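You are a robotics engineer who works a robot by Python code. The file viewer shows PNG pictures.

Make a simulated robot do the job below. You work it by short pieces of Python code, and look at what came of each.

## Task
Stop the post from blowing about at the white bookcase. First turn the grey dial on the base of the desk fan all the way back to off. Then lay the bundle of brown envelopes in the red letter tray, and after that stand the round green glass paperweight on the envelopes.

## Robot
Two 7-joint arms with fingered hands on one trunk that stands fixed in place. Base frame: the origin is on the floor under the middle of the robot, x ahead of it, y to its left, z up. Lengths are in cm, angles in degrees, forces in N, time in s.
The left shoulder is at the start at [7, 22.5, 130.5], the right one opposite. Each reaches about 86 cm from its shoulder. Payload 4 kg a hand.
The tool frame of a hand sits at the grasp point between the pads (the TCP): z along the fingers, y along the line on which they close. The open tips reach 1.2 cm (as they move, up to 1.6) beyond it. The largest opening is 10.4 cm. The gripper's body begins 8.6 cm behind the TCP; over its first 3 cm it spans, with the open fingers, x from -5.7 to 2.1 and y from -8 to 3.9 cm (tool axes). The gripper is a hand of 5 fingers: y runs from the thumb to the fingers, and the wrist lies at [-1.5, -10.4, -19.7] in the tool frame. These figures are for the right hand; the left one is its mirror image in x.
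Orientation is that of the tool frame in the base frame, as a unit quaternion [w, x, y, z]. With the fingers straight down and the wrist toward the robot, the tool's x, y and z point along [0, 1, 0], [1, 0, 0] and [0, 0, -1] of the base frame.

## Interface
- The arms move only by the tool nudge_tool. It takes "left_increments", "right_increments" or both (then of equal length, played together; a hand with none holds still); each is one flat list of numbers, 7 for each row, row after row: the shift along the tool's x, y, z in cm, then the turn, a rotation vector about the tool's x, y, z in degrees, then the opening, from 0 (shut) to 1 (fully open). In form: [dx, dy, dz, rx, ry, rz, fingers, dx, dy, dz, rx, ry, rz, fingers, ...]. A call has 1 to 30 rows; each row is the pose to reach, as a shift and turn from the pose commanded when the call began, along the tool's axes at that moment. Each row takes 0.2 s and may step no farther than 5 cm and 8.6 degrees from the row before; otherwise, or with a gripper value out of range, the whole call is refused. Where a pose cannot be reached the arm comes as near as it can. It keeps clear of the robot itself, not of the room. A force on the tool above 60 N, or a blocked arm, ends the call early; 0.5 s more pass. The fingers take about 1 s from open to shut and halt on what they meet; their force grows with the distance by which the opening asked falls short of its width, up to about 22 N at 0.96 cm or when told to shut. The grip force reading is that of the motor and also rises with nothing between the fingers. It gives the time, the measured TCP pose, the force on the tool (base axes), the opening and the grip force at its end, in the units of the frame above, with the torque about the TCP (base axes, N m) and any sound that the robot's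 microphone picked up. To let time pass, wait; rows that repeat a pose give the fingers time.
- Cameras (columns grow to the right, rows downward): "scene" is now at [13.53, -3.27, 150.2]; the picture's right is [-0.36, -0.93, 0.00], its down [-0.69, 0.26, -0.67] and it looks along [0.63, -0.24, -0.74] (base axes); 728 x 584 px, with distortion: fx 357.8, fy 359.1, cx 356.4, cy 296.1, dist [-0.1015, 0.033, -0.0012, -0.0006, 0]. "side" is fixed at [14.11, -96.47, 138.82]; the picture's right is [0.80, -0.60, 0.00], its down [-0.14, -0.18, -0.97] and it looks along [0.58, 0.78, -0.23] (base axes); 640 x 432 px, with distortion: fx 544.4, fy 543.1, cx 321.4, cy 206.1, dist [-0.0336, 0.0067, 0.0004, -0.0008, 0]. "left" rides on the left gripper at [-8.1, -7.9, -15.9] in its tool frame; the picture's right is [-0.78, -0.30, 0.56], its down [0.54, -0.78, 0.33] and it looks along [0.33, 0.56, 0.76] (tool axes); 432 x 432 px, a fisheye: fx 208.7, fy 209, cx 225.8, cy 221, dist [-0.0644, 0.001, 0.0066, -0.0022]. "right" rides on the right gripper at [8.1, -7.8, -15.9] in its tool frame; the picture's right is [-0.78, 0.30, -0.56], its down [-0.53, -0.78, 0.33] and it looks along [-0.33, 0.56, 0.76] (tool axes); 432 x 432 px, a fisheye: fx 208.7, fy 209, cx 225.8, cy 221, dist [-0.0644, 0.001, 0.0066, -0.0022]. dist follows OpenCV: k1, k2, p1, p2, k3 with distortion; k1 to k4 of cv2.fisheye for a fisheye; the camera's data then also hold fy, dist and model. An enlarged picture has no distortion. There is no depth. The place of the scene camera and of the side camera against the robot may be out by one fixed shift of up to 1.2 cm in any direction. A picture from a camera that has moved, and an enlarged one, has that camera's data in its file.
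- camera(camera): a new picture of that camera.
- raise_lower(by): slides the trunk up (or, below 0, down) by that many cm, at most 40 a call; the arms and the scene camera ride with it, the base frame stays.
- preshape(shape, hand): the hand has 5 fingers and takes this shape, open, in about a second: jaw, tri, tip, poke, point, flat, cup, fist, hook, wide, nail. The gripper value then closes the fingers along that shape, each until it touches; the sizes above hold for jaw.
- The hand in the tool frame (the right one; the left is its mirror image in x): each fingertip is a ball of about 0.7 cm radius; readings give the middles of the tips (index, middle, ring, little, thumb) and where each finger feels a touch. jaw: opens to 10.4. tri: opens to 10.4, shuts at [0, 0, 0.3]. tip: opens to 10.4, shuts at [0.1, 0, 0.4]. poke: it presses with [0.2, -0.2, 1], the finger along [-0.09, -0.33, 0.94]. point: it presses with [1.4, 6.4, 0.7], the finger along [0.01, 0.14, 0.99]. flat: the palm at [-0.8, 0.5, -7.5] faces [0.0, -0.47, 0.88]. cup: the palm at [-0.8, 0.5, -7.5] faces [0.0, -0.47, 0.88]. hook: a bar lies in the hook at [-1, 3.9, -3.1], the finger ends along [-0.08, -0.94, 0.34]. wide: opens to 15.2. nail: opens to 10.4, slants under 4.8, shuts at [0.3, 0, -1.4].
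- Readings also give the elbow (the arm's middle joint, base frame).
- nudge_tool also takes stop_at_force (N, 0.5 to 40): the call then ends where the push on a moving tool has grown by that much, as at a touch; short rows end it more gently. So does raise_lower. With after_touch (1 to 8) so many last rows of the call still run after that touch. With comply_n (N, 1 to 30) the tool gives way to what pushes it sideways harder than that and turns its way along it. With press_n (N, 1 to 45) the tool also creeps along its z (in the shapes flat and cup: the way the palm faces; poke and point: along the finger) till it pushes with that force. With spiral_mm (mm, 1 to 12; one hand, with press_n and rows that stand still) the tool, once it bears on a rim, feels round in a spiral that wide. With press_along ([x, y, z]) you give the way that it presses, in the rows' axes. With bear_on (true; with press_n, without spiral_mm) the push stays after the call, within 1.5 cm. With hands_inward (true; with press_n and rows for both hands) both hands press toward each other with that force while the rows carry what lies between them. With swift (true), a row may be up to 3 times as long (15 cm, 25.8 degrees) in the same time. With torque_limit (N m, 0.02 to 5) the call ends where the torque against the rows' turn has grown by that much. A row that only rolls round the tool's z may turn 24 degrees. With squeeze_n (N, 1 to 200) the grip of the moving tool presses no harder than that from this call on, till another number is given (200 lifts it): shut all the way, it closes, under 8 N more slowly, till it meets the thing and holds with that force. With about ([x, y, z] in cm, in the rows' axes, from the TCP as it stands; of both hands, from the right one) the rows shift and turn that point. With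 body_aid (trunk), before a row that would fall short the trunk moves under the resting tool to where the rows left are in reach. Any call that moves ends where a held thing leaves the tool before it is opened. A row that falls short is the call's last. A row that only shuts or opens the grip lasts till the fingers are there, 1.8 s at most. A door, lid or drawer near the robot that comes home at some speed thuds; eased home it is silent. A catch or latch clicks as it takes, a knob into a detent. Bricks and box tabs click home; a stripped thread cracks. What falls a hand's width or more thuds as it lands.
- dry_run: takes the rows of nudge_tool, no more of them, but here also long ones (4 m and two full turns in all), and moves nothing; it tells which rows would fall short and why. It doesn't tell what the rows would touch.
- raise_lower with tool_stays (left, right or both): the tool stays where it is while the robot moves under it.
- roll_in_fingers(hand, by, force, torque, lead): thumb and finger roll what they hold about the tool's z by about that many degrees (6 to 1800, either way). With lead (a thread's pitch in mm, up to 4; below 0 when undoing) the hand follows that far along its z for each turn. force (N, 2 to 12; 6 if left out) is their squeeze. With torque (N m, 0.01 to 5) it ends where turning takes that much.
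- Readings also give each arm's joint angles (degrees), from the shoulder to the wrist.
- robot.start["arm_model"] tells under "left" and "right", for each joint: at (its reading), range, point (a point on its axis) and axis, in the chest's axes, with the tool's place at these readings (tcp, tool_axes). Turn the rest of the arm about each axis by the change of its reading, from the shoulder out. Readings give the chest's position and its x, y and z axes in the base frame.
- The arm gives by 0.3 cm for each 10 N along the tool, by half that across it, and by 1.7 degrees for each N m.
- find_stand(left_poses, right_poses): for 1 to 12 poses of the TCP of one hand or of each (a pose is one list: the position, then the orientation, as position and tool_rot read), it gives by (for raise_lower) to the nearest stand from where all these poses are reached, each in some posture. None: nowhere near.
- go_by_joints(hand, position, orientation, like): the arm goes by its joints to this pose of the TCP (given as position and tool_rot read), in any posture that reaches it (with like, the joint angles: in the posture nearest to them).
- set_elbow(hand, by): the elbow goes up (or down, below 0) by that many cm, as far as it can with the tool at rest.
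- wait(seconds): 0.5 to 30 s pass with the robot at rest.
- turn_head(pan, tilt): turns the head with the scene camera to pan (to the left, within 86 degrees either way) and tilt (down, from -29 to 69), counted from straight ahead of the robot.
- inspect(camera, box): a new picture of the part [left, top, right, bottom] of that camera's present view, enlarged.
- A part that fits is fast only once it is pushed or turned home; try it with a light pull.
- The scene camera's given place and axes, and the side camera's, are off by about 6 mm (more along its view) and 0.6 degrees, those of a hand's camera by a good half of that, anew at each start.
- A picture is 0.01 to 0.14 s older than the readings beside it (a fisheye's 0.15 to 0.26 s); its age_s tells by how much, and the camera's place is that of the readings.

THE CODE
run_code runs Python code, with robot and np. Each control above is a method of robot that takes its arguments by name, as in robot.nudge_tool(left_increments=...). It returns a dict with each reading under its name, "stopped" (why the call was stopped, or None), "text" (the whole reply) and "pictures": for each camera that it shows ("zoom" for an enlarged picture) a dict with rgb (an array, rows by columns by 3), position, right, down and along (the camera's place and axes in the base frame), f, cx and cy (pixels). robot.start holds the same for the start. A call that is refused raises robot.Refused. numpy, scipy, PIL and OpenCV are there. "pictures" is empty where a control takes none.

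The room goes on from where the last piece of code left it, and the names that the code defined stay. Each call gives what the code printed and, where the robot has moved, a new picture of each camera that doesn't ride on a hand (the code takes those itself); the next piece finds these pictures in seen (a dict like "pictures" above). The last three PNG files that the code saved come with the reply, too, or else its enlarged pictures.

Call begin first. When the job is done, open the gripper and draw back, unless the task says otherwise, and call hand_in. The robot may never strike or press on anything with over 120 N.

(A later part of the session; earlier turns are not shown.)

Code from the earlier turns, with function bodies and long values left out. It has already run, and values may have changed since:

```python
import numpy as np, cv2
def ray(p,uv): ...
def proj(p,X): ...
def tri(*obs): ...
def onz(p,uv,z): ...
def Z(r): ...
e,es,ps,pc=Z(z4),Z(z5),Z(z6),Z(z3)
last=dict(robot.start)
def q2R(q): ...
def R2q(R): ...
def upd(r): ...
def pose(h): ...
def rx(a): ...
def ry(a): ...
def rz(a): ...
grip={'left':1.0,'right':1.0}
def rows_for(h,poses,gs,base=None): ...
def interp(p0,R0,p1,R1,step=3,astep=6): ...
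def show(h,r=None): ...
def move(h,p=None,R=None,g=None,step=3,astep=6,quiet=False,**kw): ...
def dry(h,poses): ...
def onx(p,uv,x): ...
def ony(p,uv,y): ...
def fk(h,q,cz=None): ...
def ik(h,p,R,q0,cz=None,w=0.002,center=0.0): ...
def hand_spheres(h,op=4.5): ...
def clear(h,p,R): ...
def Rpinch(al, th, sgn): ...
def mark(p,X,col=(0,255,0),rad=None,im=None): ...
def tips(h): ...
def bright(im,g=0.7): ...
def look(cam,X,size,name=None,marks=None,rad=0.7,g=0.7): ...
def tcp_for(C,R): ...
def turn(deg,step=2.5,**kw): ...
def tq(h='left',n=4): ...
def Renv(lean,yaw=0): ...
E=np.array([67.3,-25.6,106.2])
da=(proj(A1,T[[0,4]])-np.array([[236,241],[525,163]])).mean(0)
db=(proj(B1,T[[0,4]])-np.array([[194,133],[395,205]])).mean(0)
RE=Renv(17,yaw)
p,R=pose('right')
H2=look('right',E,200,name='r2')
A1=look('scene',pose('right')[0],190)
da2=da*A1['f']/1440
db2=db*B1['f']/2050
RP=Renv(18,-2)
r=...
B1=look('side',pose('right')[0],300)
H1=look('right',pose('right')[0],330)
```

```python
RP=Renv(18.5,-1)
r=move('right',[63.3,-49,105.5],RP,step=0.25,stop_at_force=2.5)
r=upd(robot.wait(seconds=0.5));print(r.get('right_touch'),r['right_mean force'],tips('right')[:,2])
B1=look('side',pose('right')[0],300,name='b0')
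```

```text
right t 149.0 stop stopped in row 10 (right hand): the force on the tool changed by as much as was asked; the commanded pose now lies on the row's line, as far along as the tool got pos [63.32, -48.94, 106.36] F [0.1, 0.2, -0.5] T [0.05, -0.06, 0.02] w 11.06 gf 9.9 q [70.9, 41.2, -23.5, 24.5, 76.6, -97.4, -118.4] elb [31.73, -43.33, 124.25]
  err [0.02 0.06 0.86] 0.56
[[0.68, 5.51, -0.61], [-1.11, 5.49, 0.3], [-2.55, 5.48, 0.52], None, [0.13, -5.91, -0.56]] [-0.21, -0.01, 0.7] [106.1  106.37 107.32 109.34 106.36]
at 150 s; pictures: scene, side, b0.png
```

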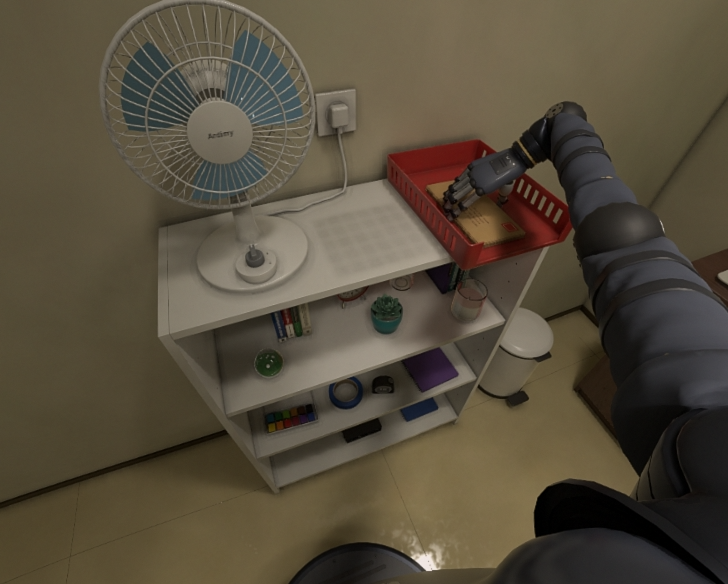

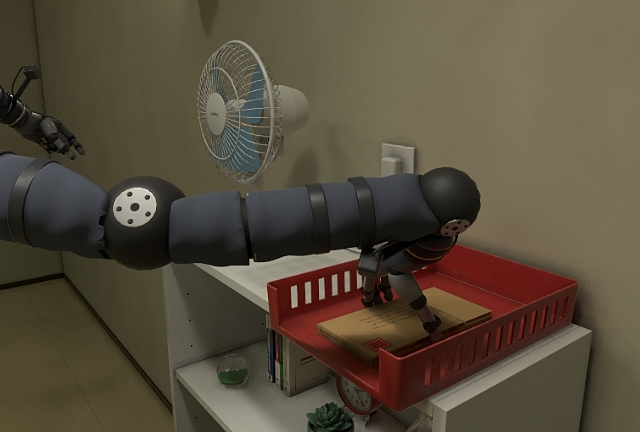

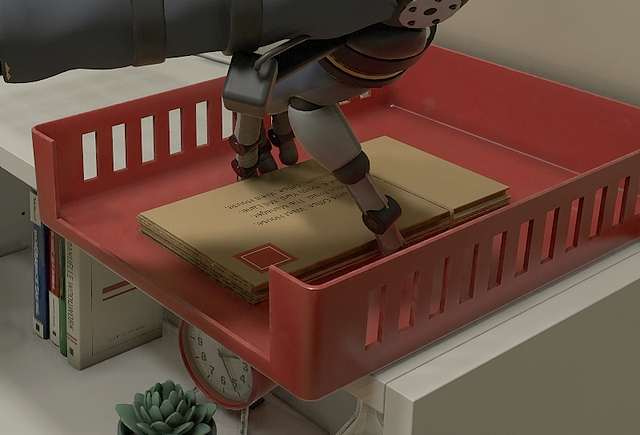

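```python
r=move('right',g=0.86);r=upd(robot.wait(seconds=0.6));print(r.get('right_touch'),r['right_grip_width'])
p,R=pose('right')
r=move('right',p+[-0.7,0,4],R,step=0.8,stop_at_force=4)
r=move('right',[60,-48,118],R,step=2)
r=move('right',[50,-40,120],Renv(20,-40))
r=move('right',[42,-42,124],Renv(17,-70))
E2=np.array([64.3,-49.3,106.6])
A2=look('scene',E2,200,name='a2');B2=look('side',E2,330,name='b2')
```

```text
right t 150.8 stop None pos [63.32, -48.93, 106.35] F [0.9, 0.6, 0.7] T [0.02, 0.01, -0.02] w 13.07 gf 0.1 q [71.0, 41.2, -23.6, 24.4, 76.4, -97.4, -118.3] elb [31.73, -43.33, 124.25]
  err [ 0.    0.01 -0.01] 0.32
None 13.08
right t 153.5 stop None pos [62.6, -48.93, 110.37] F [0.7, -0.6, 0.8] T [-0.01, 0.01, -0.01] w 13.08 gf 0.0 q [70.4, 43.6, -22.0, 32.7, 77.4, -101.3, -112.0] elb [30.89, -44.62, 124.15]
  err [-0.03  0.    0.01] 0.0
right t 155.0 stop None pos [59.85, -48.15, 118.15] F [0.1, 0.0, -0.2] T [-0.01, -0.01, -0.01] w 13.08 gf 0.0 q [70.8, 47.6, -18.7, 46.9, 80.3, -109.0, -99.9] elb [28.9, -46.45, 124.93]
  err [-0.15 -0.15  0.15] 0.16
right t 157.0 stop None pos [50.14, -39.78, 119.83] F [-0.6, -0.4, 0.8] T [0.03, 0.01, -0.01] w 13.08 gf 0.0 q [31.3, 63.0, 2.1, 110.6, 78.7, -89.1, -33.2] elb [16.6, -51.84, 118.8]
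  err [ 0.14  0.22 -0.17] 0.23
right t 158.7 stop None pos [41.83, -42.12, 124.0] F [-0.2, -0.3, -0.2] T [-0.01, 0.05, -0.02] w 13.08 gf 0.0 q [19.1, 71.3, 21.3, 125.4, 74.5, -99.7, 1.5] elb [12.15, -53.84, 121.9]
  err [-0.17 -0.12  0.  ] 0.37
at 159 s; pictures: scene, side, a2.png, b2.png
```

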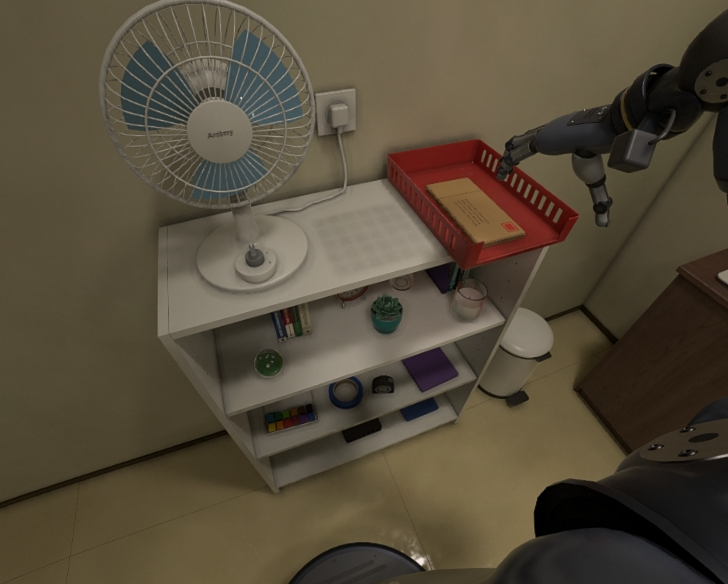

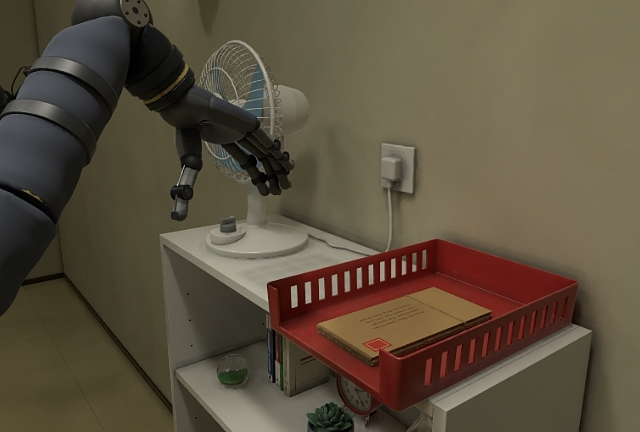

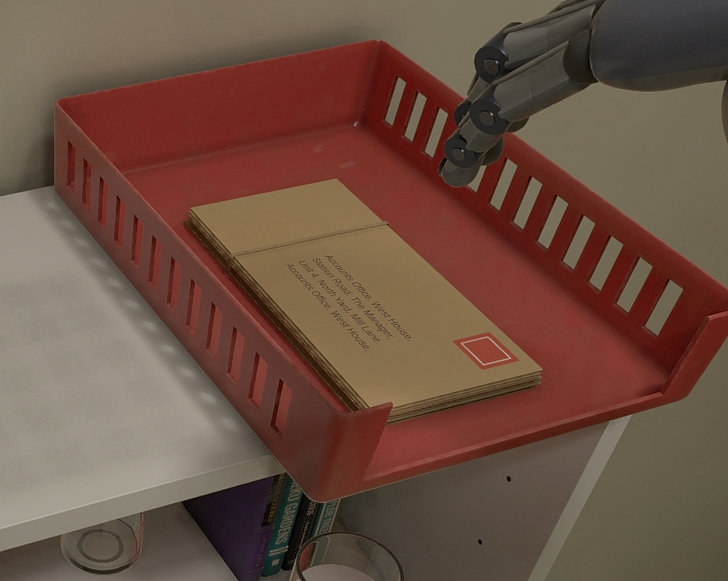

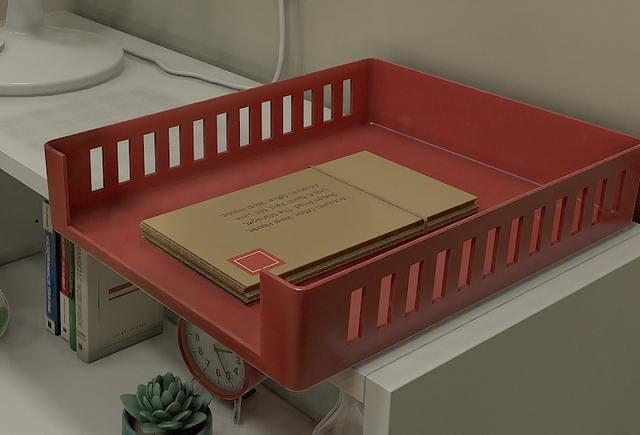

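```python
sa=np.array([-1.78,24.71])*A2['f']/1470;sb=np.array([1.96,13.15])*B2['f']/2050
cs=[tri((A2,np.array((190,209))+sa),(B2,np.array((364,151))+sb)),tri((A2,np.array((337,179))+sa),(B2,np.array((477,196))+sb)),tri((A2,np.array((541,369))+sa),(B2,np.array((246,289))+sb))]
print(cs);EC=(cs[0][0]+cs[2][0])/2;print('env centre',EC)
r=upd(robot.preshape(shape='jaw',hand='right'));grip['right']=1.0
r=move('right',g=1.0,squeeze_n=200,quiet=True)
PW=np.array([62.9,0.5,76.0])
for cz in (115,105,98):
  for lean,yaw in((30,0),(30,-20),(20,-30)):
    R=Renv(lean,yaw)
    for p_ in (PW,[44,-2,80]):
        q,e=ik('right',np.array(p_),R,np.array([50,40,-20,85,85,-90,-60.]),cz,center=0.1);pts=fk('right',q,cz)[2]
        print(cz,lean,yaw,q.round(0),round(e,2),'elb',pts[3].round(0),'wr',pts[5].round(0))
RW=Renv(30,-15)
dry('right',[([44,-20,118],Renv(25,-40)),([43,-4,110],RW)])
```

```text
[(array([ 75.07, -43.92, 106.72]), array([0.1, 0.1])), (array([ 74.71, -54.89, 106.88]), array([0.15, 0.15])), (array([ 53.06, -54.3 , 106.69]), array([0.01, 0.01]))]
env centre [ 64.07 -49.11 106.7 ]
115 30 0 [ 41.  13. -46.  75.  52. -54. -66.] 0.0 elb [ 29. -28.  91.] wr [ 54. -10.  94.]
115 30 0 [ 18.  25. -42. 122.  35. -68. -46.] 0.0 elb [ 18. -35.  87.] wr [ 35. -12.  98.]
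115 30 -20 [ 36.   8. -43.  80.  26. -56. -38.] 0.0 elb [ 27. -26.  89.] wr [51. -6. 94.]
115 30 -20 [ 14.  19. -45. 124.  12. -75. -26.] 0.0 elb [ 16. -32.  85.] wr [32. -9. 98.]
115 20 -30 [ 39.   7. -43.  76.  27. -60. -26.] 0.0 elb [ 29. -25.  90.] wr [53. -6. 95.]
115 20 -30 [ 18.  17. -44. 122.  15. -81. -13.] 0.0 elb [ 18. -31.  85.] wr [34. -8. 99.]
105 30 0 [ 48.  14. -44.  84.  53. -66. -57.] 0.0 elb [ 32. -29.  84.] wr [ 54. -10.  94.]
105 30 0 [ 33.  26. -42. 129.  44. -81. -34.] 0.0 elb [ 25. -36.  80.] wr [ 35. -12.  98.]
105 30 -20 [ 47.  12. -47.  89.  32. -67. -30.] 0.0 elb [ 32. -28.  84.] wr [51. -6. 94.]
105 30 -20 [ 31.  20. -47. 132.  22. -91. -15.] 0.0 elb [ 25. -32.  79.] wr [32. -9. 98.]
105 20 -30 [ 51.  12. -49.  85.  35. -71. -17.] 0.01 elb [ 33. -28.  85.] wr [53. -6. 95.]
105 20 -30 [ 35.  18. -46. 129.  26. -96.  -2.] 0.0 elb [ 26. -31.  80.] wr [34. -8. 99.]
98 30 0 [ 55.  15. -43.  87.  56. -72. -53.] 0.0 elb [ 34. -29.  81.] wr [ 54. -10.  94.]
98 30 0 [ 46.  26. -42. 131.  52. -88. -26.] 0.0 elb [ 30. -36.  78.] wr [ 35. -12.  98.]
98 30 -20 [ 53.  11. -45.  92.  35. -76. -29.] 0.0 elb [ 34. -28.  79.] wr [51. -6. 94.]
98 30 -20 [ 47.  20. -48. 134.  34. -99.  -6.] 0.0 elb [ 31. -32.  77.] wr [32. -9. 98.]
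98 20 -30 [ 58.  12. -48.  87.  40. -78. -14.] 0.0 elb [ 35. -28.  82.] wr [53. -6. 95.]
98 20 -30 [  50.   19.  -47.  130.   39. -103.    7.] 0.0 elb [ 32. -32.  79.] wr [34. -8. 99.]
every row is in reach
right fingertips at the last pose, as now bent (base frame): [[44.0, 1.8, 109.2], [45.6, 1.5, 109.9], [46.7, 1.2, 111.0], [47.1, 0.8, 113.5], [41.3, -9.8, 109.6]]
at 162 s; pictures: scene, side
```

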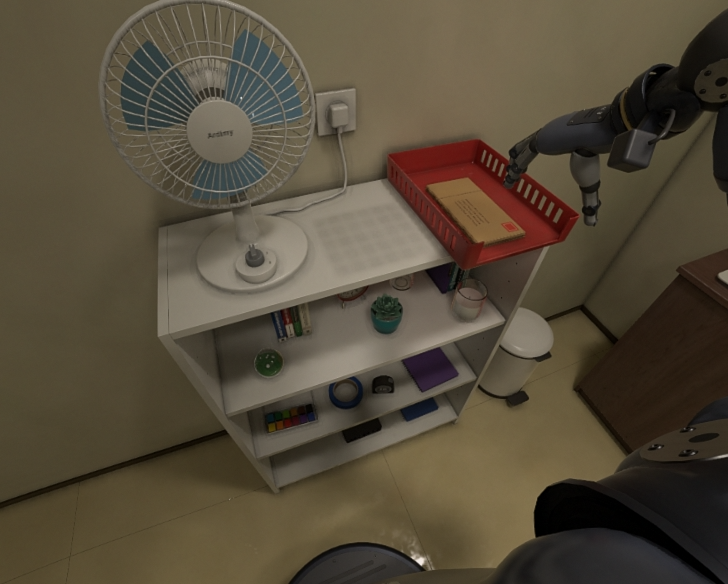

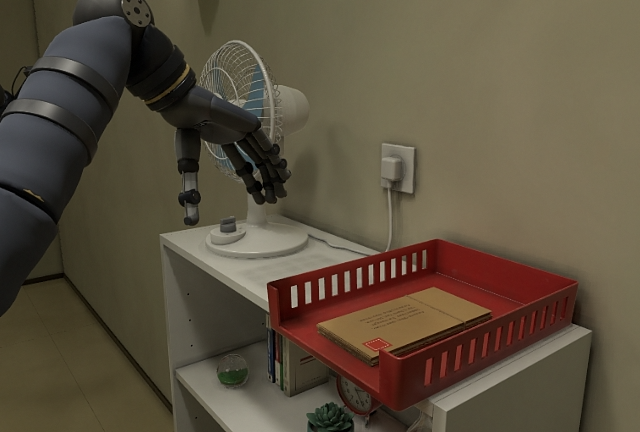

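```python
r=move('right',[44,-20,118],Renv(25,-40))
r=move('right',[43,-4,110],RW)
r=upd(robot.raise_lower(by=-23));show('right');show('left');print(last['chest position'])
r=upd(robot.turn_head(pan=0,tilt=40))
r=move('right',[50,-1,82],RW,step=2,stop_at_force=5)
T=tips('right')[[0,4]]
A1=look('scene',PW+[-4,0,2],220,marks=T);B1=look('side',PW+[-5,0,2],200,marks=T);H1=look('right',PW,200,marks=T)
print(proj(A1,T),proj(B1,T),proj(H1,T))
```

```text
right t 166.3 stop None pos [43.94, -19.84, 117.66] F [0.3, -0.1, 0.6] T [0.02, 0.01, 0.0] w 9.55 gf 0.0 q [50.2, 50.7, -29.3, 140.2, 59.2, -97.0, 5.5] elb [24.91, -47.2, 118.01]
  err [-0.06  0.16 -0.34] 0.26
right t 168.2 stop None pos [42.84, -4.16, 109.93] F [0.2, -0.1, 0.4] T [0.05, 0.01, 0.0] w 9.55 gf 0.0 q [46.8, 31.2, -52.3, 137.1, 38.9, -87.8, -6.3] elb [28.93, -38.07, 111.55]
  err [-0.16 -0.16 -0.07] 0.42
right t 171.9 stop None pos [42.95, -4.16, 87.08] F [0.3, 0.0, 0.8] T [0.01, 0.05, 0.0] w 9.55 gf 0.0 q [46.4, 31.3, -52.5, 137.1, 38.5, -87.4, -6.4] elb [28.77, -38.38, 88.66]
left t 171.9 stop None pos [44.02, 39.89, 97.87] F [-0.5, 0.4, 0.5] T [0.02, -0.02, -0.02] w 5.52 gf 0.1 q [76.7, 104.2, -68.5, 140.9, 52.0, -66.5, 120.8] elb [0.99, 54.8, 109.97]
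[-0.1, 0.06, 107.94]
right t 177.6 stop None pos [50.21, -0.79, 82.03] F [-0.1, 0.0, -0.4] T [0.0, 0.01, -0.01] w 9.55 gf 0.0 q [45.7, 26.1, -56.3, 119.0, 34.5, -75.0, -14.1] elb [29.38, -35.67, 87.34]
  err [0.21 0.21 0.03] 0.1
[[274.83 352.63]
 [510.27 392.89]] [[200.26 193.07]
 [233.06 280.45]] [[219.56  80.42]
 [166.02 257.19]]
at 180 s; pictures: scene, side, scene.png, side.png, right.png
```

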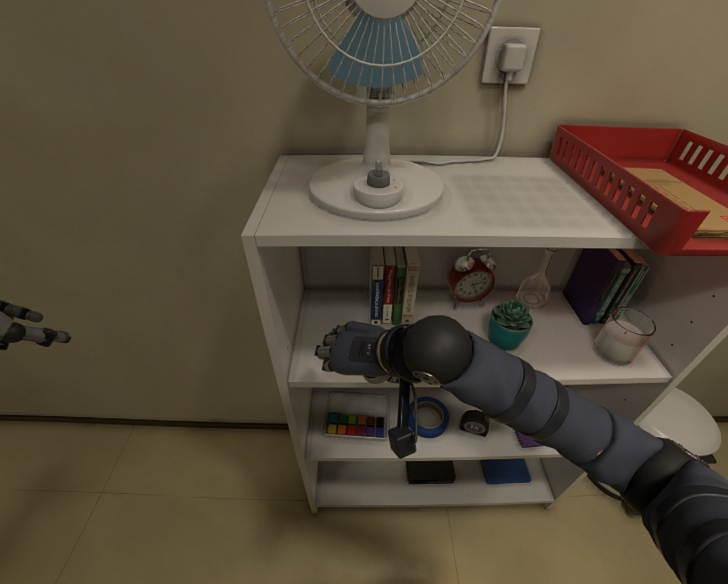

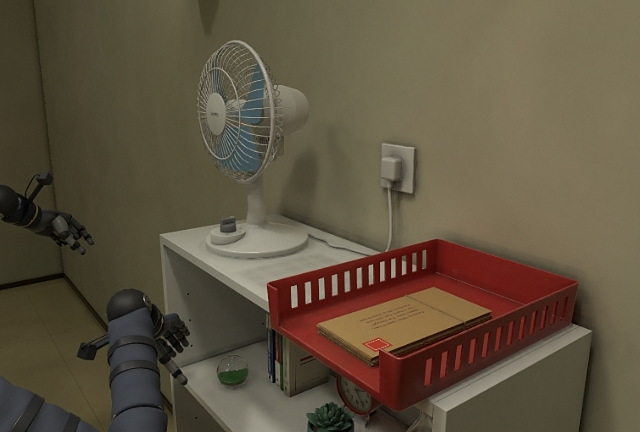

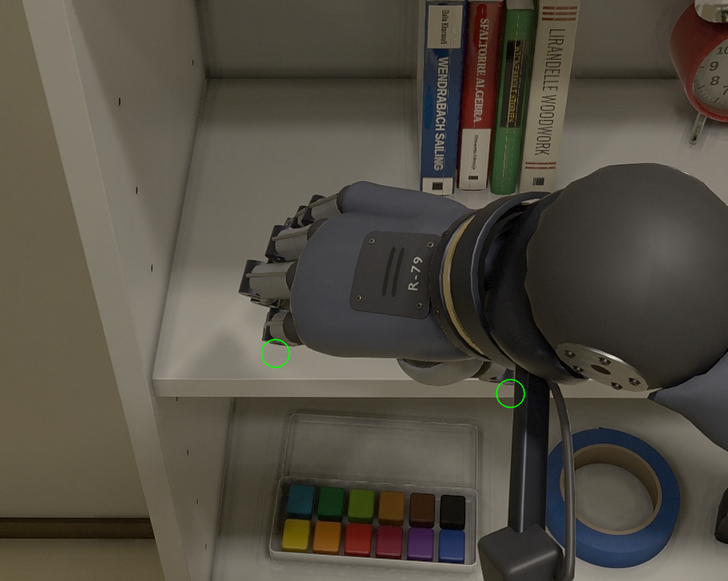

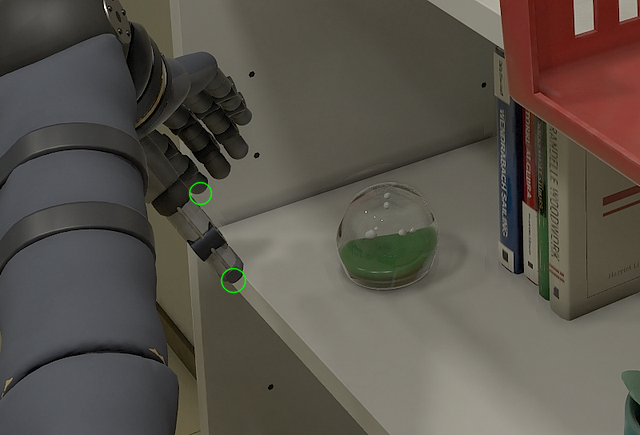

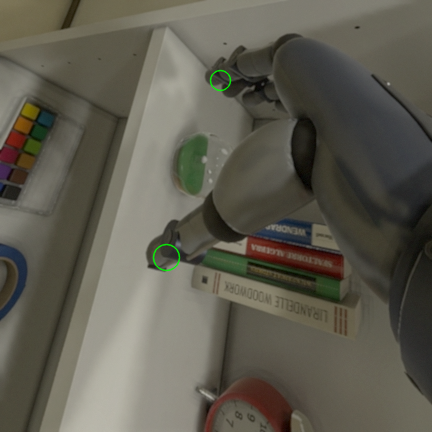

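```python
print(last['right_fingertips'])
sb=np.array([3.0,9.0])
X,e_=tri((H1,(205,165)),(B1,np.array((387,234))+sb));print(X,e_)
print('with first scene',tri((H1,(205,165)),(pc,(361-2,335+30))), tri((B1,np.array((387,234))+sb),(pc,(361-2,335+30))))
print('shelf corner',tri((A1,(153-2,380+21)),(B1,np.array((213,224))+sb)),'book',tri((A1,(423-2,194+20)),(B1,np.array((500,264))+sb)))
for z in (73.6,73.9):
    print(z,'base front',onz(B1,np.array((387,291))+sb,z),'base left (hand)',onz(H1,(173,165),z))
z_=look('side',X,70,name='pw')
print(proj(z_,X), z_['f']/((X-z_['position'])@z_['along']))
```

```text
[[0.54, 5.92, 0.16], [-1.13, 5.99, 0.35], [-2.67, 5.95, 0.03], [-4.25, 5.71, -1.9], [0.0, -6.02, 0.14]]
[62.96  1.03 75.49] [0.24 0.24]
with first scene (array([63.08,  0.73, 75.23]), array([0.26, 0.26])) (array([62.66,  0.43, 76.1 ]), array([0.06, 0.06]))
shelf corner (array([54.82, 12.82, 73.48]), array([0.46, 0.46])) book (array([69.47, -3.16, 73.12]), array([0.02, 0.02]))
73.6 base front [61.26 -2.12 73.6 ] base left (hand) [59.39 -0.02 73.6 ]
73.9 base front [61.04 -2.55 73.9 ] base left (hand) [58.96 -0.09 73.9 ]
[[323.19 223.17]] 41.572619197934706
at 182 s; pictures: pw.png
```

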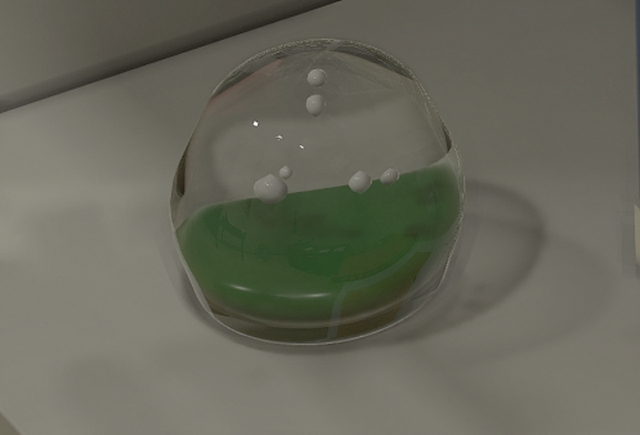

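```python
PW=np.array([62.85,0.65,75.9])
G=PW-RW@np.array([-0.4,0,-0.4]);print(G)
fw=rz(-15)@np.array([1,0,0])
r=move('right',G-6*fw+[0,0,5],RW,step=1.5,stop_at_force=4)
if not r['stopped']: r=move('right',G+[0,0,0.8],RW,step=1,stop_at_force=3)
print(r.get('right_touch'))
T=tips('right');print(T)
B1=look('side',PW+[-2,0,3],160);H1=look('right',PW,200,marks=np.array([PW]),rad=3.5)
```

```text
[62.71  0.69 75.35]
right t 187.7 stop None pos [56.77, 2.1, 80.38] F [-0.2, 0.3, 0.2] T [-0.01, -0.01, -0.01] w 9.55 gf 0.2 q [49.6, 19.1, -57.3, 102.3, 36.0, -68.3, -20.2] elb [32.1, -31.7, 87.93]
  err [-0.14 -0.14  0.03] 0.1
right t 191.2 stop None pos [62.79, 0.8, 76.12] F [-0.3, -0.7, -0.3] T [0.01, 0.05, -0.02] w 9.55 gf 0.0 q [50.4, 17.5, -57.3, 86.7, 40.2, -57.5, -29.9] elb [32.38, -30.98, 88.15]
  err [ 0.08  0.11 -0.03] 0.1
None
[[63.94  6.62 75.72]
 [65.45  6.29 76.39]
 [66.57  5.95 77.44]
 [66.9   5.61 79.9 ]
 [61.3  -5.03 75.99]]
at 193 s; pictures: scene, side, side.png, right.png
```

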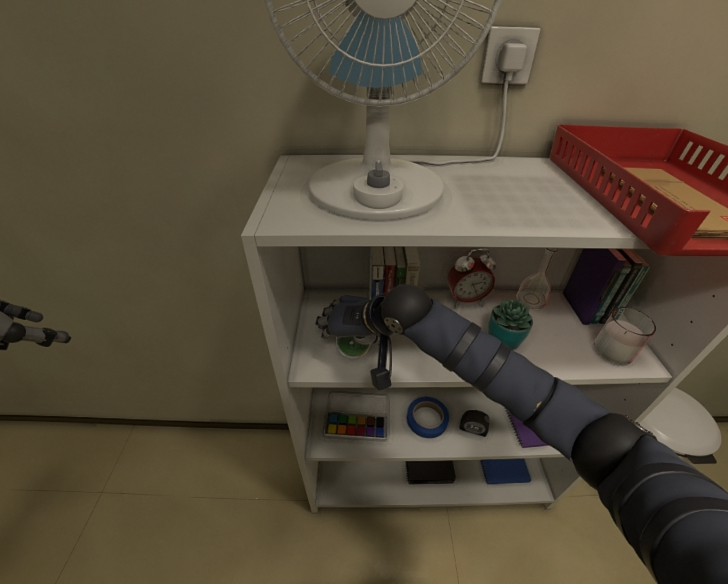

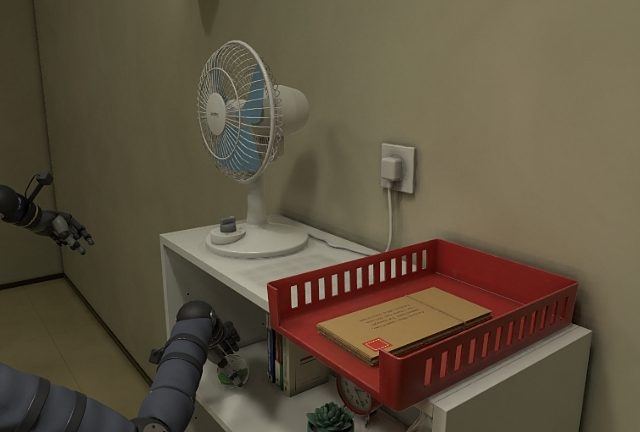

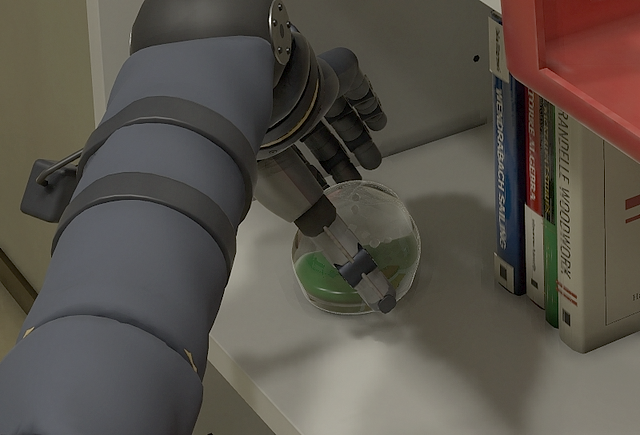

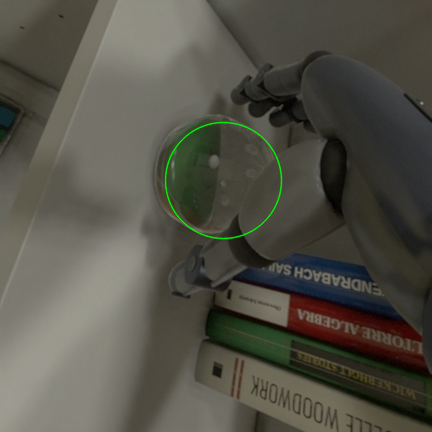

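```python
A1=look('scene',PW,120,marks=T[[0,4]])
print(proj(B1,T[4]),proj(H1,T[[0,4]]),proj(A1,T[[0,4]]),A1['f'])
X,e_=tri((H1,(214,175)),(B1,np.array((356,246))+np.array([3.7,11])));print(X,e_)
X,e_=tri((H1,(214,175)),(pc,(361-2,335+30)));print(X,e_)
H3=look('right',PW,110,name='r3',g=0.6)
print(proj(H3,PW),H3['f']*3.5/np.linalg.norm(PW-H3['position']))
```

```text
[[384.32 311.7 ]] [[244.66 100.14]
 [188.72 283.11]] [[192.46 271.06]
 [542.53 324.99]] 2127.0
[62.94  0.96 75.44] [0.29 0.29]
[63.18  0.71 75.05] [0.24 0.24]
[[221.98 200.32]] 129.0781487353096
at 196 s; pictures: scene.png, r3.png
```

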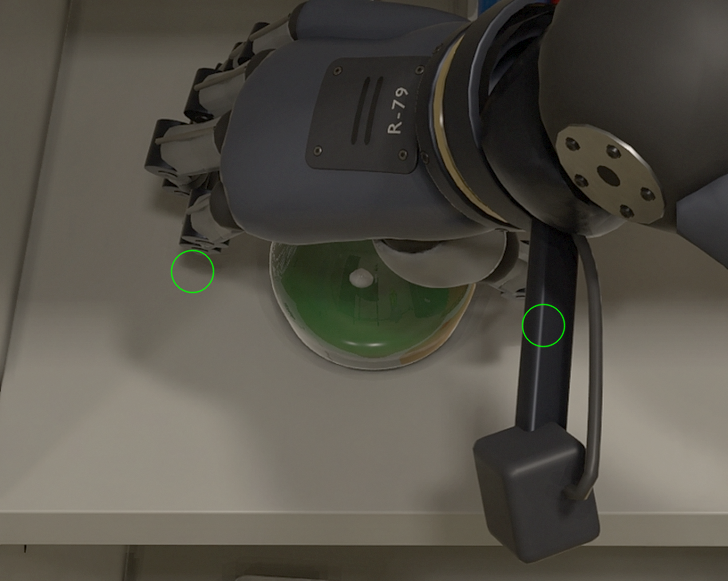

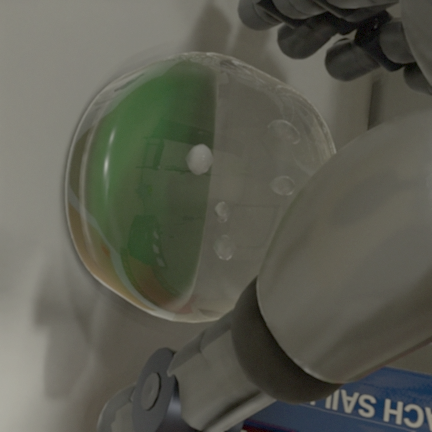

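```python
G=np.array([62.7,0.75,74.0])
r=move('right',G,RW,step=0.25,stop_at_force=2.5);print(r.get('right_touch'),tips('right')[:,2])
p,R=pose('right');zc=p[2];print('touch at',zc)
r=move('right',[62.7,0.75,zc+0.5],RW,step=0.25)
r=move('right',g=0.0,squeeze_n=16)
r=upd(robot.wait(seconds=0.8));print(r.get('right_touch'),r['right_mean force'],r['right_grip_width'],r['right_gripper_force']);print(tips('right'))
B1=look('side',PW+[-1,0,2],120);H3=look('right',PW,130,name='r3',g=0.6)
```

```text
right t 199.9 stop None pos [62.61, 0.72, 74.07] F [-0.4, -0.9, 1.9] T [0.11, -0.02, -0.01] w 9.55 gf 0.0 q [48.7, 17.3, -58.0, 85.2, 39.1, -54.9, -30.4] elb [31.93, -30.56, 87.51]
  err [-0.09 -0.03  0.07] 0.22
[[0.99, 6.29, 0.75], None, None, None, None] [73.67 74.35 75.4  77.86 73.93]
touch at 74.07
right t 201.0 stop None pos [62.74, 0.79, 74.4] F [0.2, 0.0, 0.9] T [0.03, 0.0, 0.01] w 9.55 gf 0.0 q [49.3, 17.2, -57.8, 85.1, 40.0, -55.6, -30.6] elb [31.99, -30.72, 87.44]
  err [ 0.04  0.04 -0.17] 0.45
right t 202.8 stop None pos [62.76, 0.83, 74.4] F [-0.2, 0.5, -0.1] T [0.03, 0.01, 0.03] w 5.89 gf 16.3 q [49.3, 17.2, -57.8, 85.0, 39.9, -55.6, -30.6] elb [32.05, -30.81, 88.0]
  err [0.02 0.04 0.  ] 0.11
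[[0.52, 3.14, 0.47], [-1.1, 3.17, 0.2], [-2.39, 2.78, -0.03], None, [-0.02, -3.19, 0.09]] [0.05, 0.17, 0.07] 5.48 16.2
[[63.31  4.16 73.75]
 [64.92  4.07 74.68]
 [65.89  3.31 75.79]
 [66.46  3.11 77.63]
 [61.78 -2.74 74.1 ]]
at 204 s; pictures: scene, side, side.png, r3.png
```

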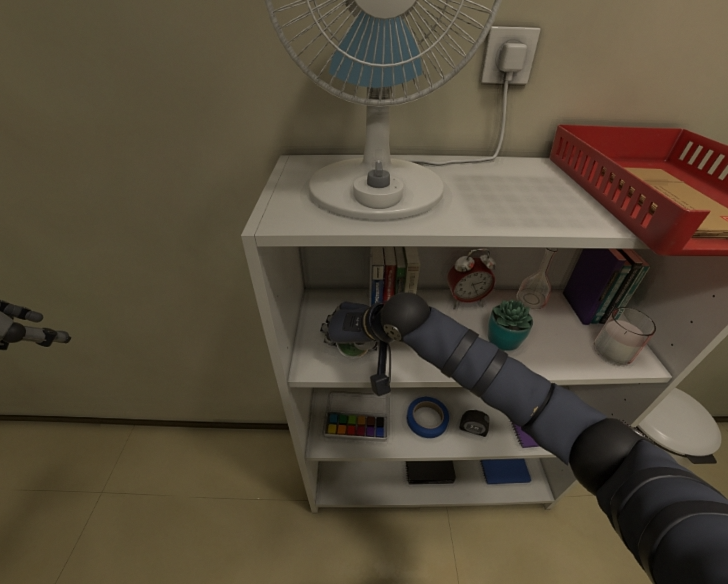

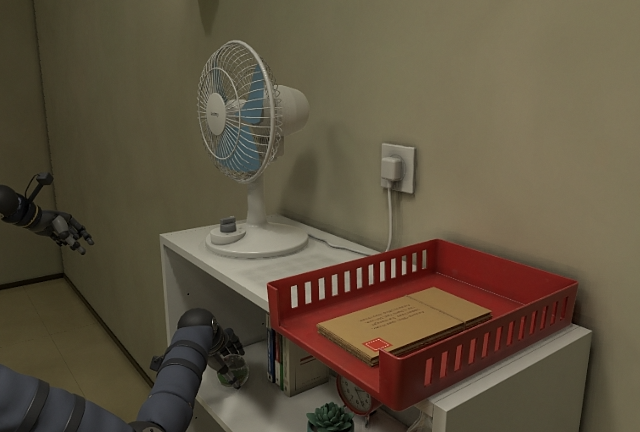

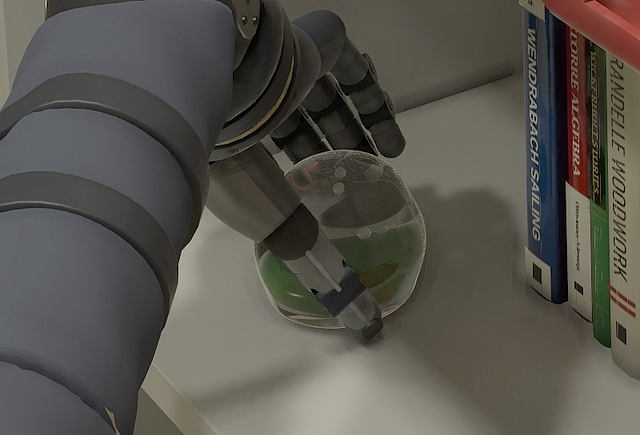

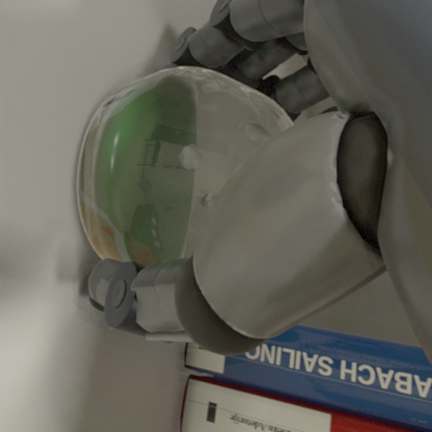

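```python
p,R=pose('right');hold_h=p[2]-73.05
r=move('right',p+[0,0,1.6],R,step=0.3)
r=upd(robot.wait(seconds=0.8));print(r.get('right_touch'),r['right_mean force'],r['right_grip_width'],r['right_gripper_force'])
H4=look('right',pose('right')[0]+[0,0,1.2],130,name='r4',g=0.6)
r=upd(robot.wait(seconds=2));print(r.get('right_touch'),r['right_mean force'],r['right_grip_width'],r['right_gripper_force'])
H5=look('right',pose('right')[0]+[0,0,1.2],130,name='r5',g=0.6);B1=look('side',PW+[-1,0,2],120)
```

```text
right t 205.1 stop None pos [62.62, 0.7, 76.1] F [0.9, 0.2, -5.1] T [0.0, -0.03, 0.01] w 5.47 gf 16.3 q [50.4, 17.5, -57.2, 86.7, 40.6, -57.7, -29.9] elb [32.14, -30.75, 88.52]
  err [-0.12 -0.13  0.09] 0.11
[[0.44, 3.01, 0.3], [-1.04, 3.22, 0.18], [-2.36, 2.77, 0.04], None, [-0.1, -3.19, 0.11]] [0.27, 0.01, -4.14] 5.47 16.0
[[0.45, 3.0, 0.33], [-1.03, 3.18, 0.26], [-2.39, 2.85, 0.03], None, [-0.05, -3.18, 0.15]] [0.08, -0.15, -4.18] 5.47 15.9
at 208 s; pictures: scene, side, r4.png, r5.png, side.png
```

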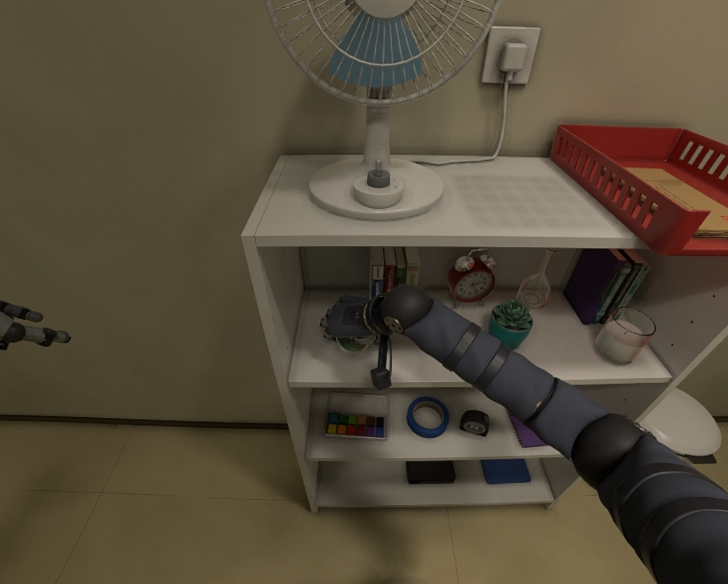

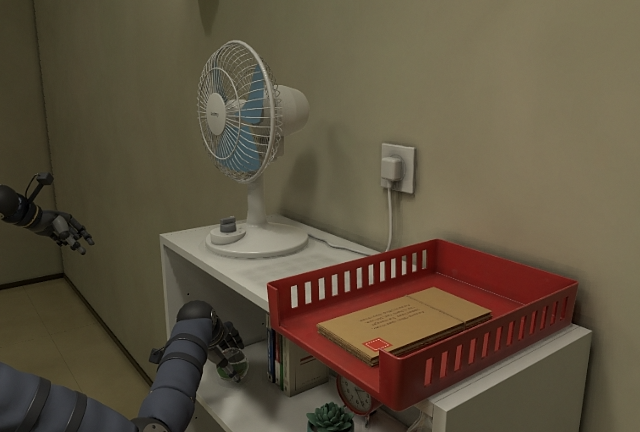

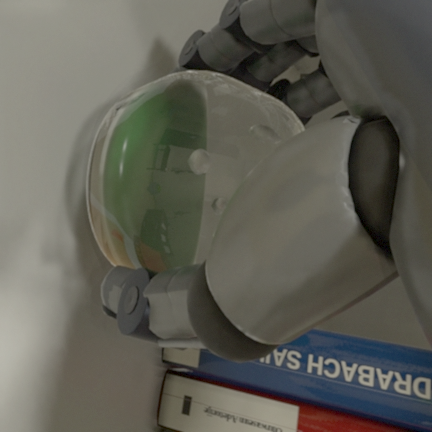

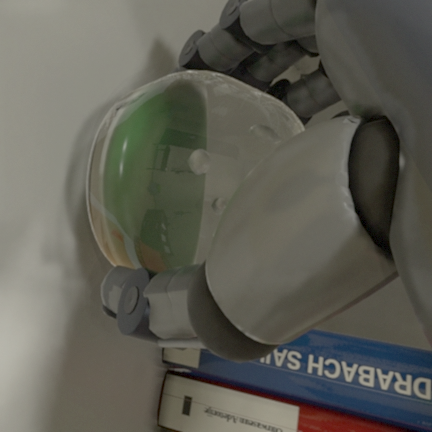

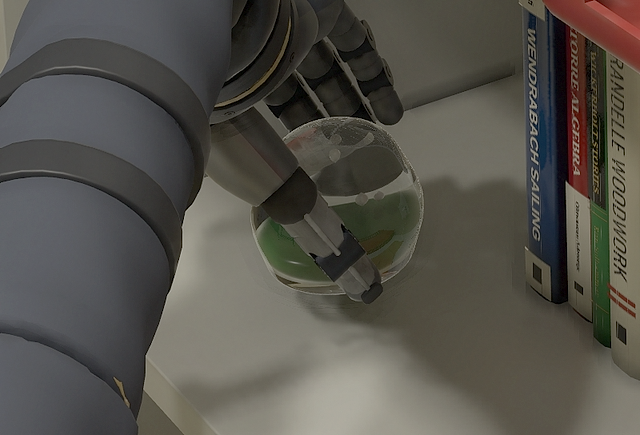

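```python
r=move('right',[57,0,77.5],RW,step=1)
r=move('right',[45,-4,80],RW,step=1.5);print(r.get('right_touch'))
r=upd(robot.raise_lower(by=23));show('right');print(r.get('right_touch'),last['chest position'])
r=upd(robot.turn_head(pan=-21,tilt=45))
RT=Renv(30,-10)
GT=np.array([EC[0]-0.5,EC[1],106.7+hold_h])
way=[([46,-10,116],RW),([52,-32,116],RW),(GT+[-0.5,0,7],RT),(GT,RT)]
r=dry('right',way)
```

```text
right t 209.5 stop None pos [57.04, 0.01, 77.46] F [1.0, -0.6, -4.2] T [0.0, 0.04, 0.01] w 5.47 gf 16.0 q [46.6, 22.2, -57.3, 101.6, 35.7, -64.0, -22.6] elb [30.35, -33.41, 87.14]
  err [ 0.04  0.01 -0.04] 0.43
right t 211.8 stop None pos [44.99, -4.09, 79.9] F [0.0, -0.5, -4.4] T [0.0, 0.02, 0.0] w 5.46 gf 15.9 q [37.7, 34.1, -56.1, 130.3, 30.5, -74.1, -11.6] elb [25.33, -39.76, 86.6]
  err [-0.01 -0.09 -0.1 ] 0.43
[[0.43, 2.97, 0.37], [-0.97, 3.19, 0.23], [-2.39, 2.73, 0.04], None, [-0.12, -3.24, 0.1]]
right t 215.2 stop None pos [45.11, -4.05, 102.8] F [0.3, 0.6, -4.3] T [-0.01, 0.06, -0.01] w 5.5 gf 16.3 q [38.4, 34.2, -56.1, 130.5, 31.1, -74.6, -11.2] elb [25.29, -39.73, 108.87]
[[0.41, 3.05, 0.26], [-1.04, 3.22, 0.23], [-2.39, 2.75, -0.01], None, [-0.06, -3.18, -0.03]] [0.18, -0.02, 130.51]
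every row is in reach
right fingertips at the last pose, as now bent (base frame): [[63.9, -45.6, 107.5], [65.4, -45.7, 108.3], [66.5, -46.3, 109.5], [67.2, -46.4, 111.4], [63.2, -52.6, 107.9]]
at 216 s; pictures: scene, side
```

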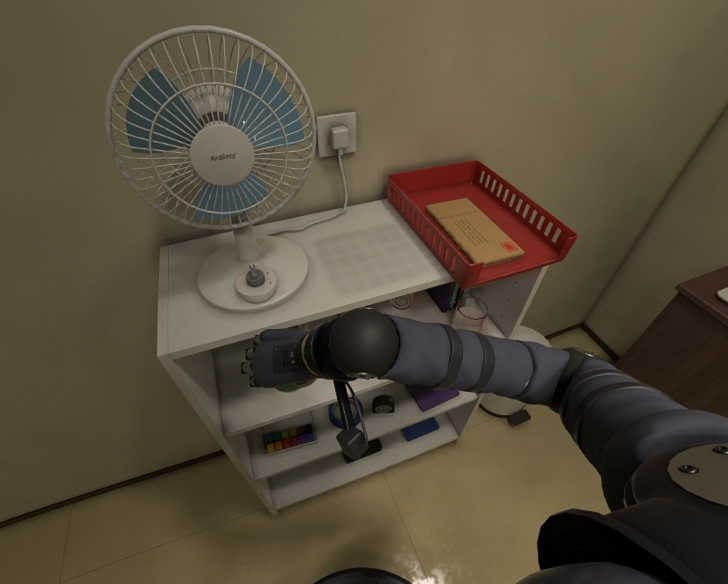

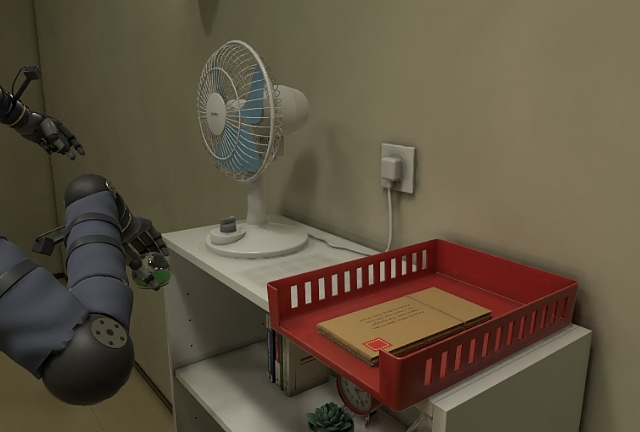

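```python
for p_,R_ in way[:3]:
    r=move('right',p_,R_,step=1.5);print(r.get('right_touch'))
    if r['stopped']:break
r=move('right',GT+[0,0,1.5],RT,step=0.8,stop_at_force=3)
A1=look('scene',EC,200);B1=look('side',EC+[0,0,2],300);H1=look('right',EC+[0,0,2],260)
```

```text
right t 218.9 stop None pos [45.96, -9.92, 116.13] F [0.3, 0.9, -4.5] T [0.01, 0.06, 0.0] w 5.45 gf 15.9 q [54.2, 40.1, -41.5, 134.3, 57.7, -86.4, -12.4] elb [28.93, -42.56, 116.59]
  err [-0.04  0.08  0.13] 0.38
[[0.38, 2.97, 0.34], [-1.04, 3.13, 0.2], [-2.44, 2.89, -0.04], None, [-0.08, -3.24, 0.0]]
right t 222.7 stop None pos [52.15, -32.21, 115.84] F [1.2, -0.2, -4.5] T [-0.01, 0.01, 0.02] w 5.45 gf 16.2 q [36.4, 70.4, -20.0, 113.6, 89.8, -67.0, -53.6] elb [15.62, -53.17, 122.45]
  err [ 0.15 -0.21 -0.16] 0.32
[[0.49, 2.99, 0.31], [-1.08, 3.23, 0.27], [-2.41, 2.8, -0.1], None, [-0.11, -3.12, 0.0]]
right t 226.1 stop None pos [62.77, -48.9, 114.89] F [-0.5, -0.8, -4.2] T [0.02, 0.01, 0.0] w 5.45 gf 16.0 q [59.1, 55.7, -24.4, 59.7, 92.0, -85.5, -96.9] elb [24.4, -49.28, 122.1]
  err [-0.3   0.21 -0.17] 0.59
[[0.4, 3.03, 0.31], [-1.08, 3.29, 0.19], [-2.36, 2.92, 0.01], None, [-0.05, -3.22, 0.01]]
right t 229.4 stop None pos [63.64, -49.12, 109.77] F [-0.2, 0.4, -3.5] T [0.0, 0.0, -0.02] w 5.45 gf 16.2 q [55.3, 53.4, -24.1, 55.5, 91.6, -82.2, -103.2] elb [24.66, -48.45, 120.45]
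  err [ 0.07 -0.01  0.21] 0.72
at 229 s; pictures: scene, side, scene.png, side.png, right.png
```

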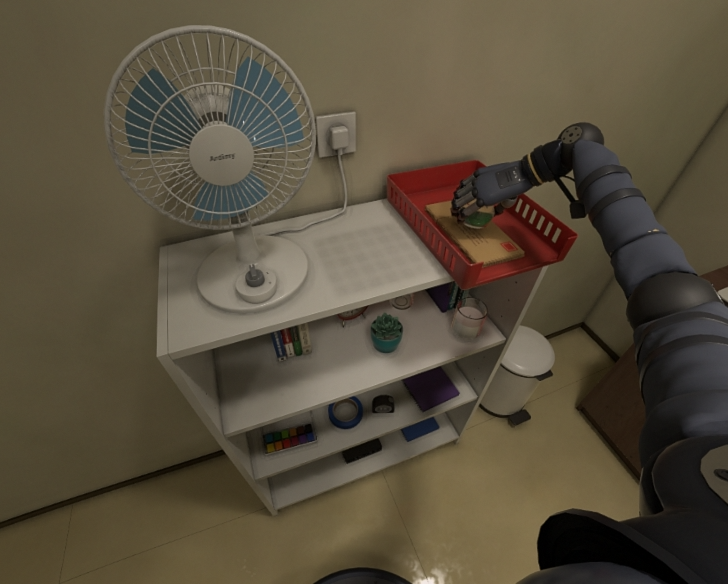

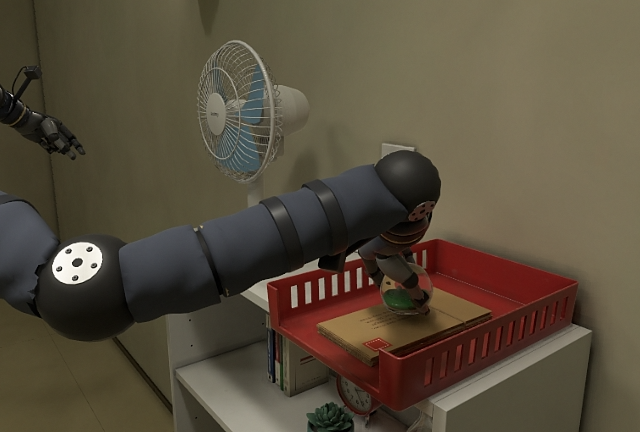

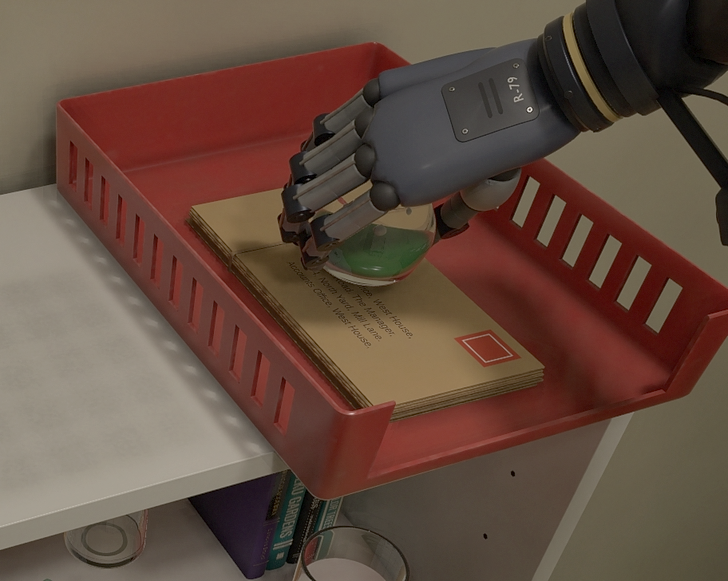

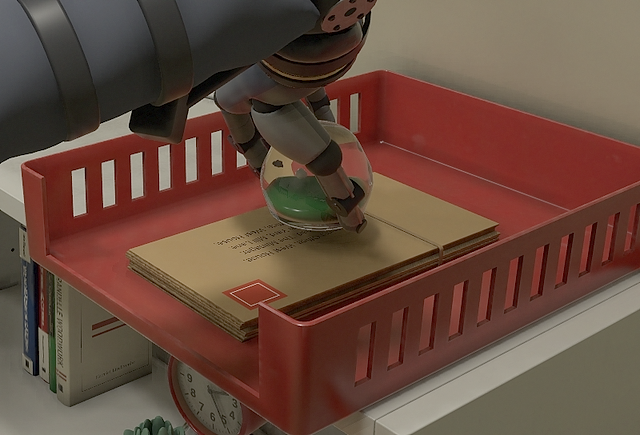

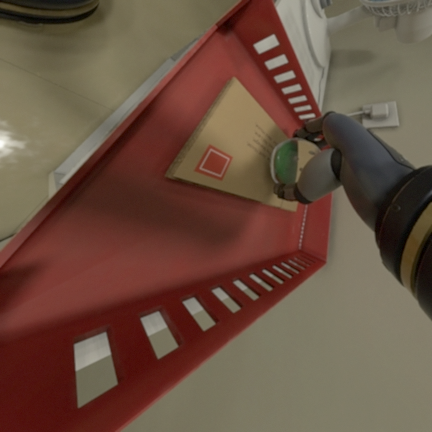

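```python
r=move('right',GT+[0,0,-0.8],RT,step=0.2,stop_at_force=4.5)
r=upd(robot.wait(seconds=0.6));print(r.get('right_touch'),r['right_mean force'],r['right_position'],GT)
B1=look('side',EC+[0,0,2],160)
```

```text
right t 232.0 stop stopped in row 10 (right hand): the force on the tool changed by as much as was asked; the commanded pose now lies on the row's line, as far along as the tool got pos [63.56, -49.14, 108.33] F [-1.0, 0.0, -1.4] T [0.06, 0.0, 0.03] w 5.42 gf 15.5 q [53.3, 53.2, -23.6, 55.5, 91.8, -80.9, -103.7] elb [24.28, -48.47, 119.65]
  err [-0.01 -0.03  1.07] 0.25
[[0.55, 3.02, 0.52], [-0.99, 3.24, 0.25], [-2.41, 2.99, -0.02], None, [-0.07, -3.18, -0.09]] [-0.39, 0.32, -1.64] [63.57, -49.14, 108.33] [ 63.57 -49.11 108.06]
at 233 s; pictures: scene, side, side.png
```

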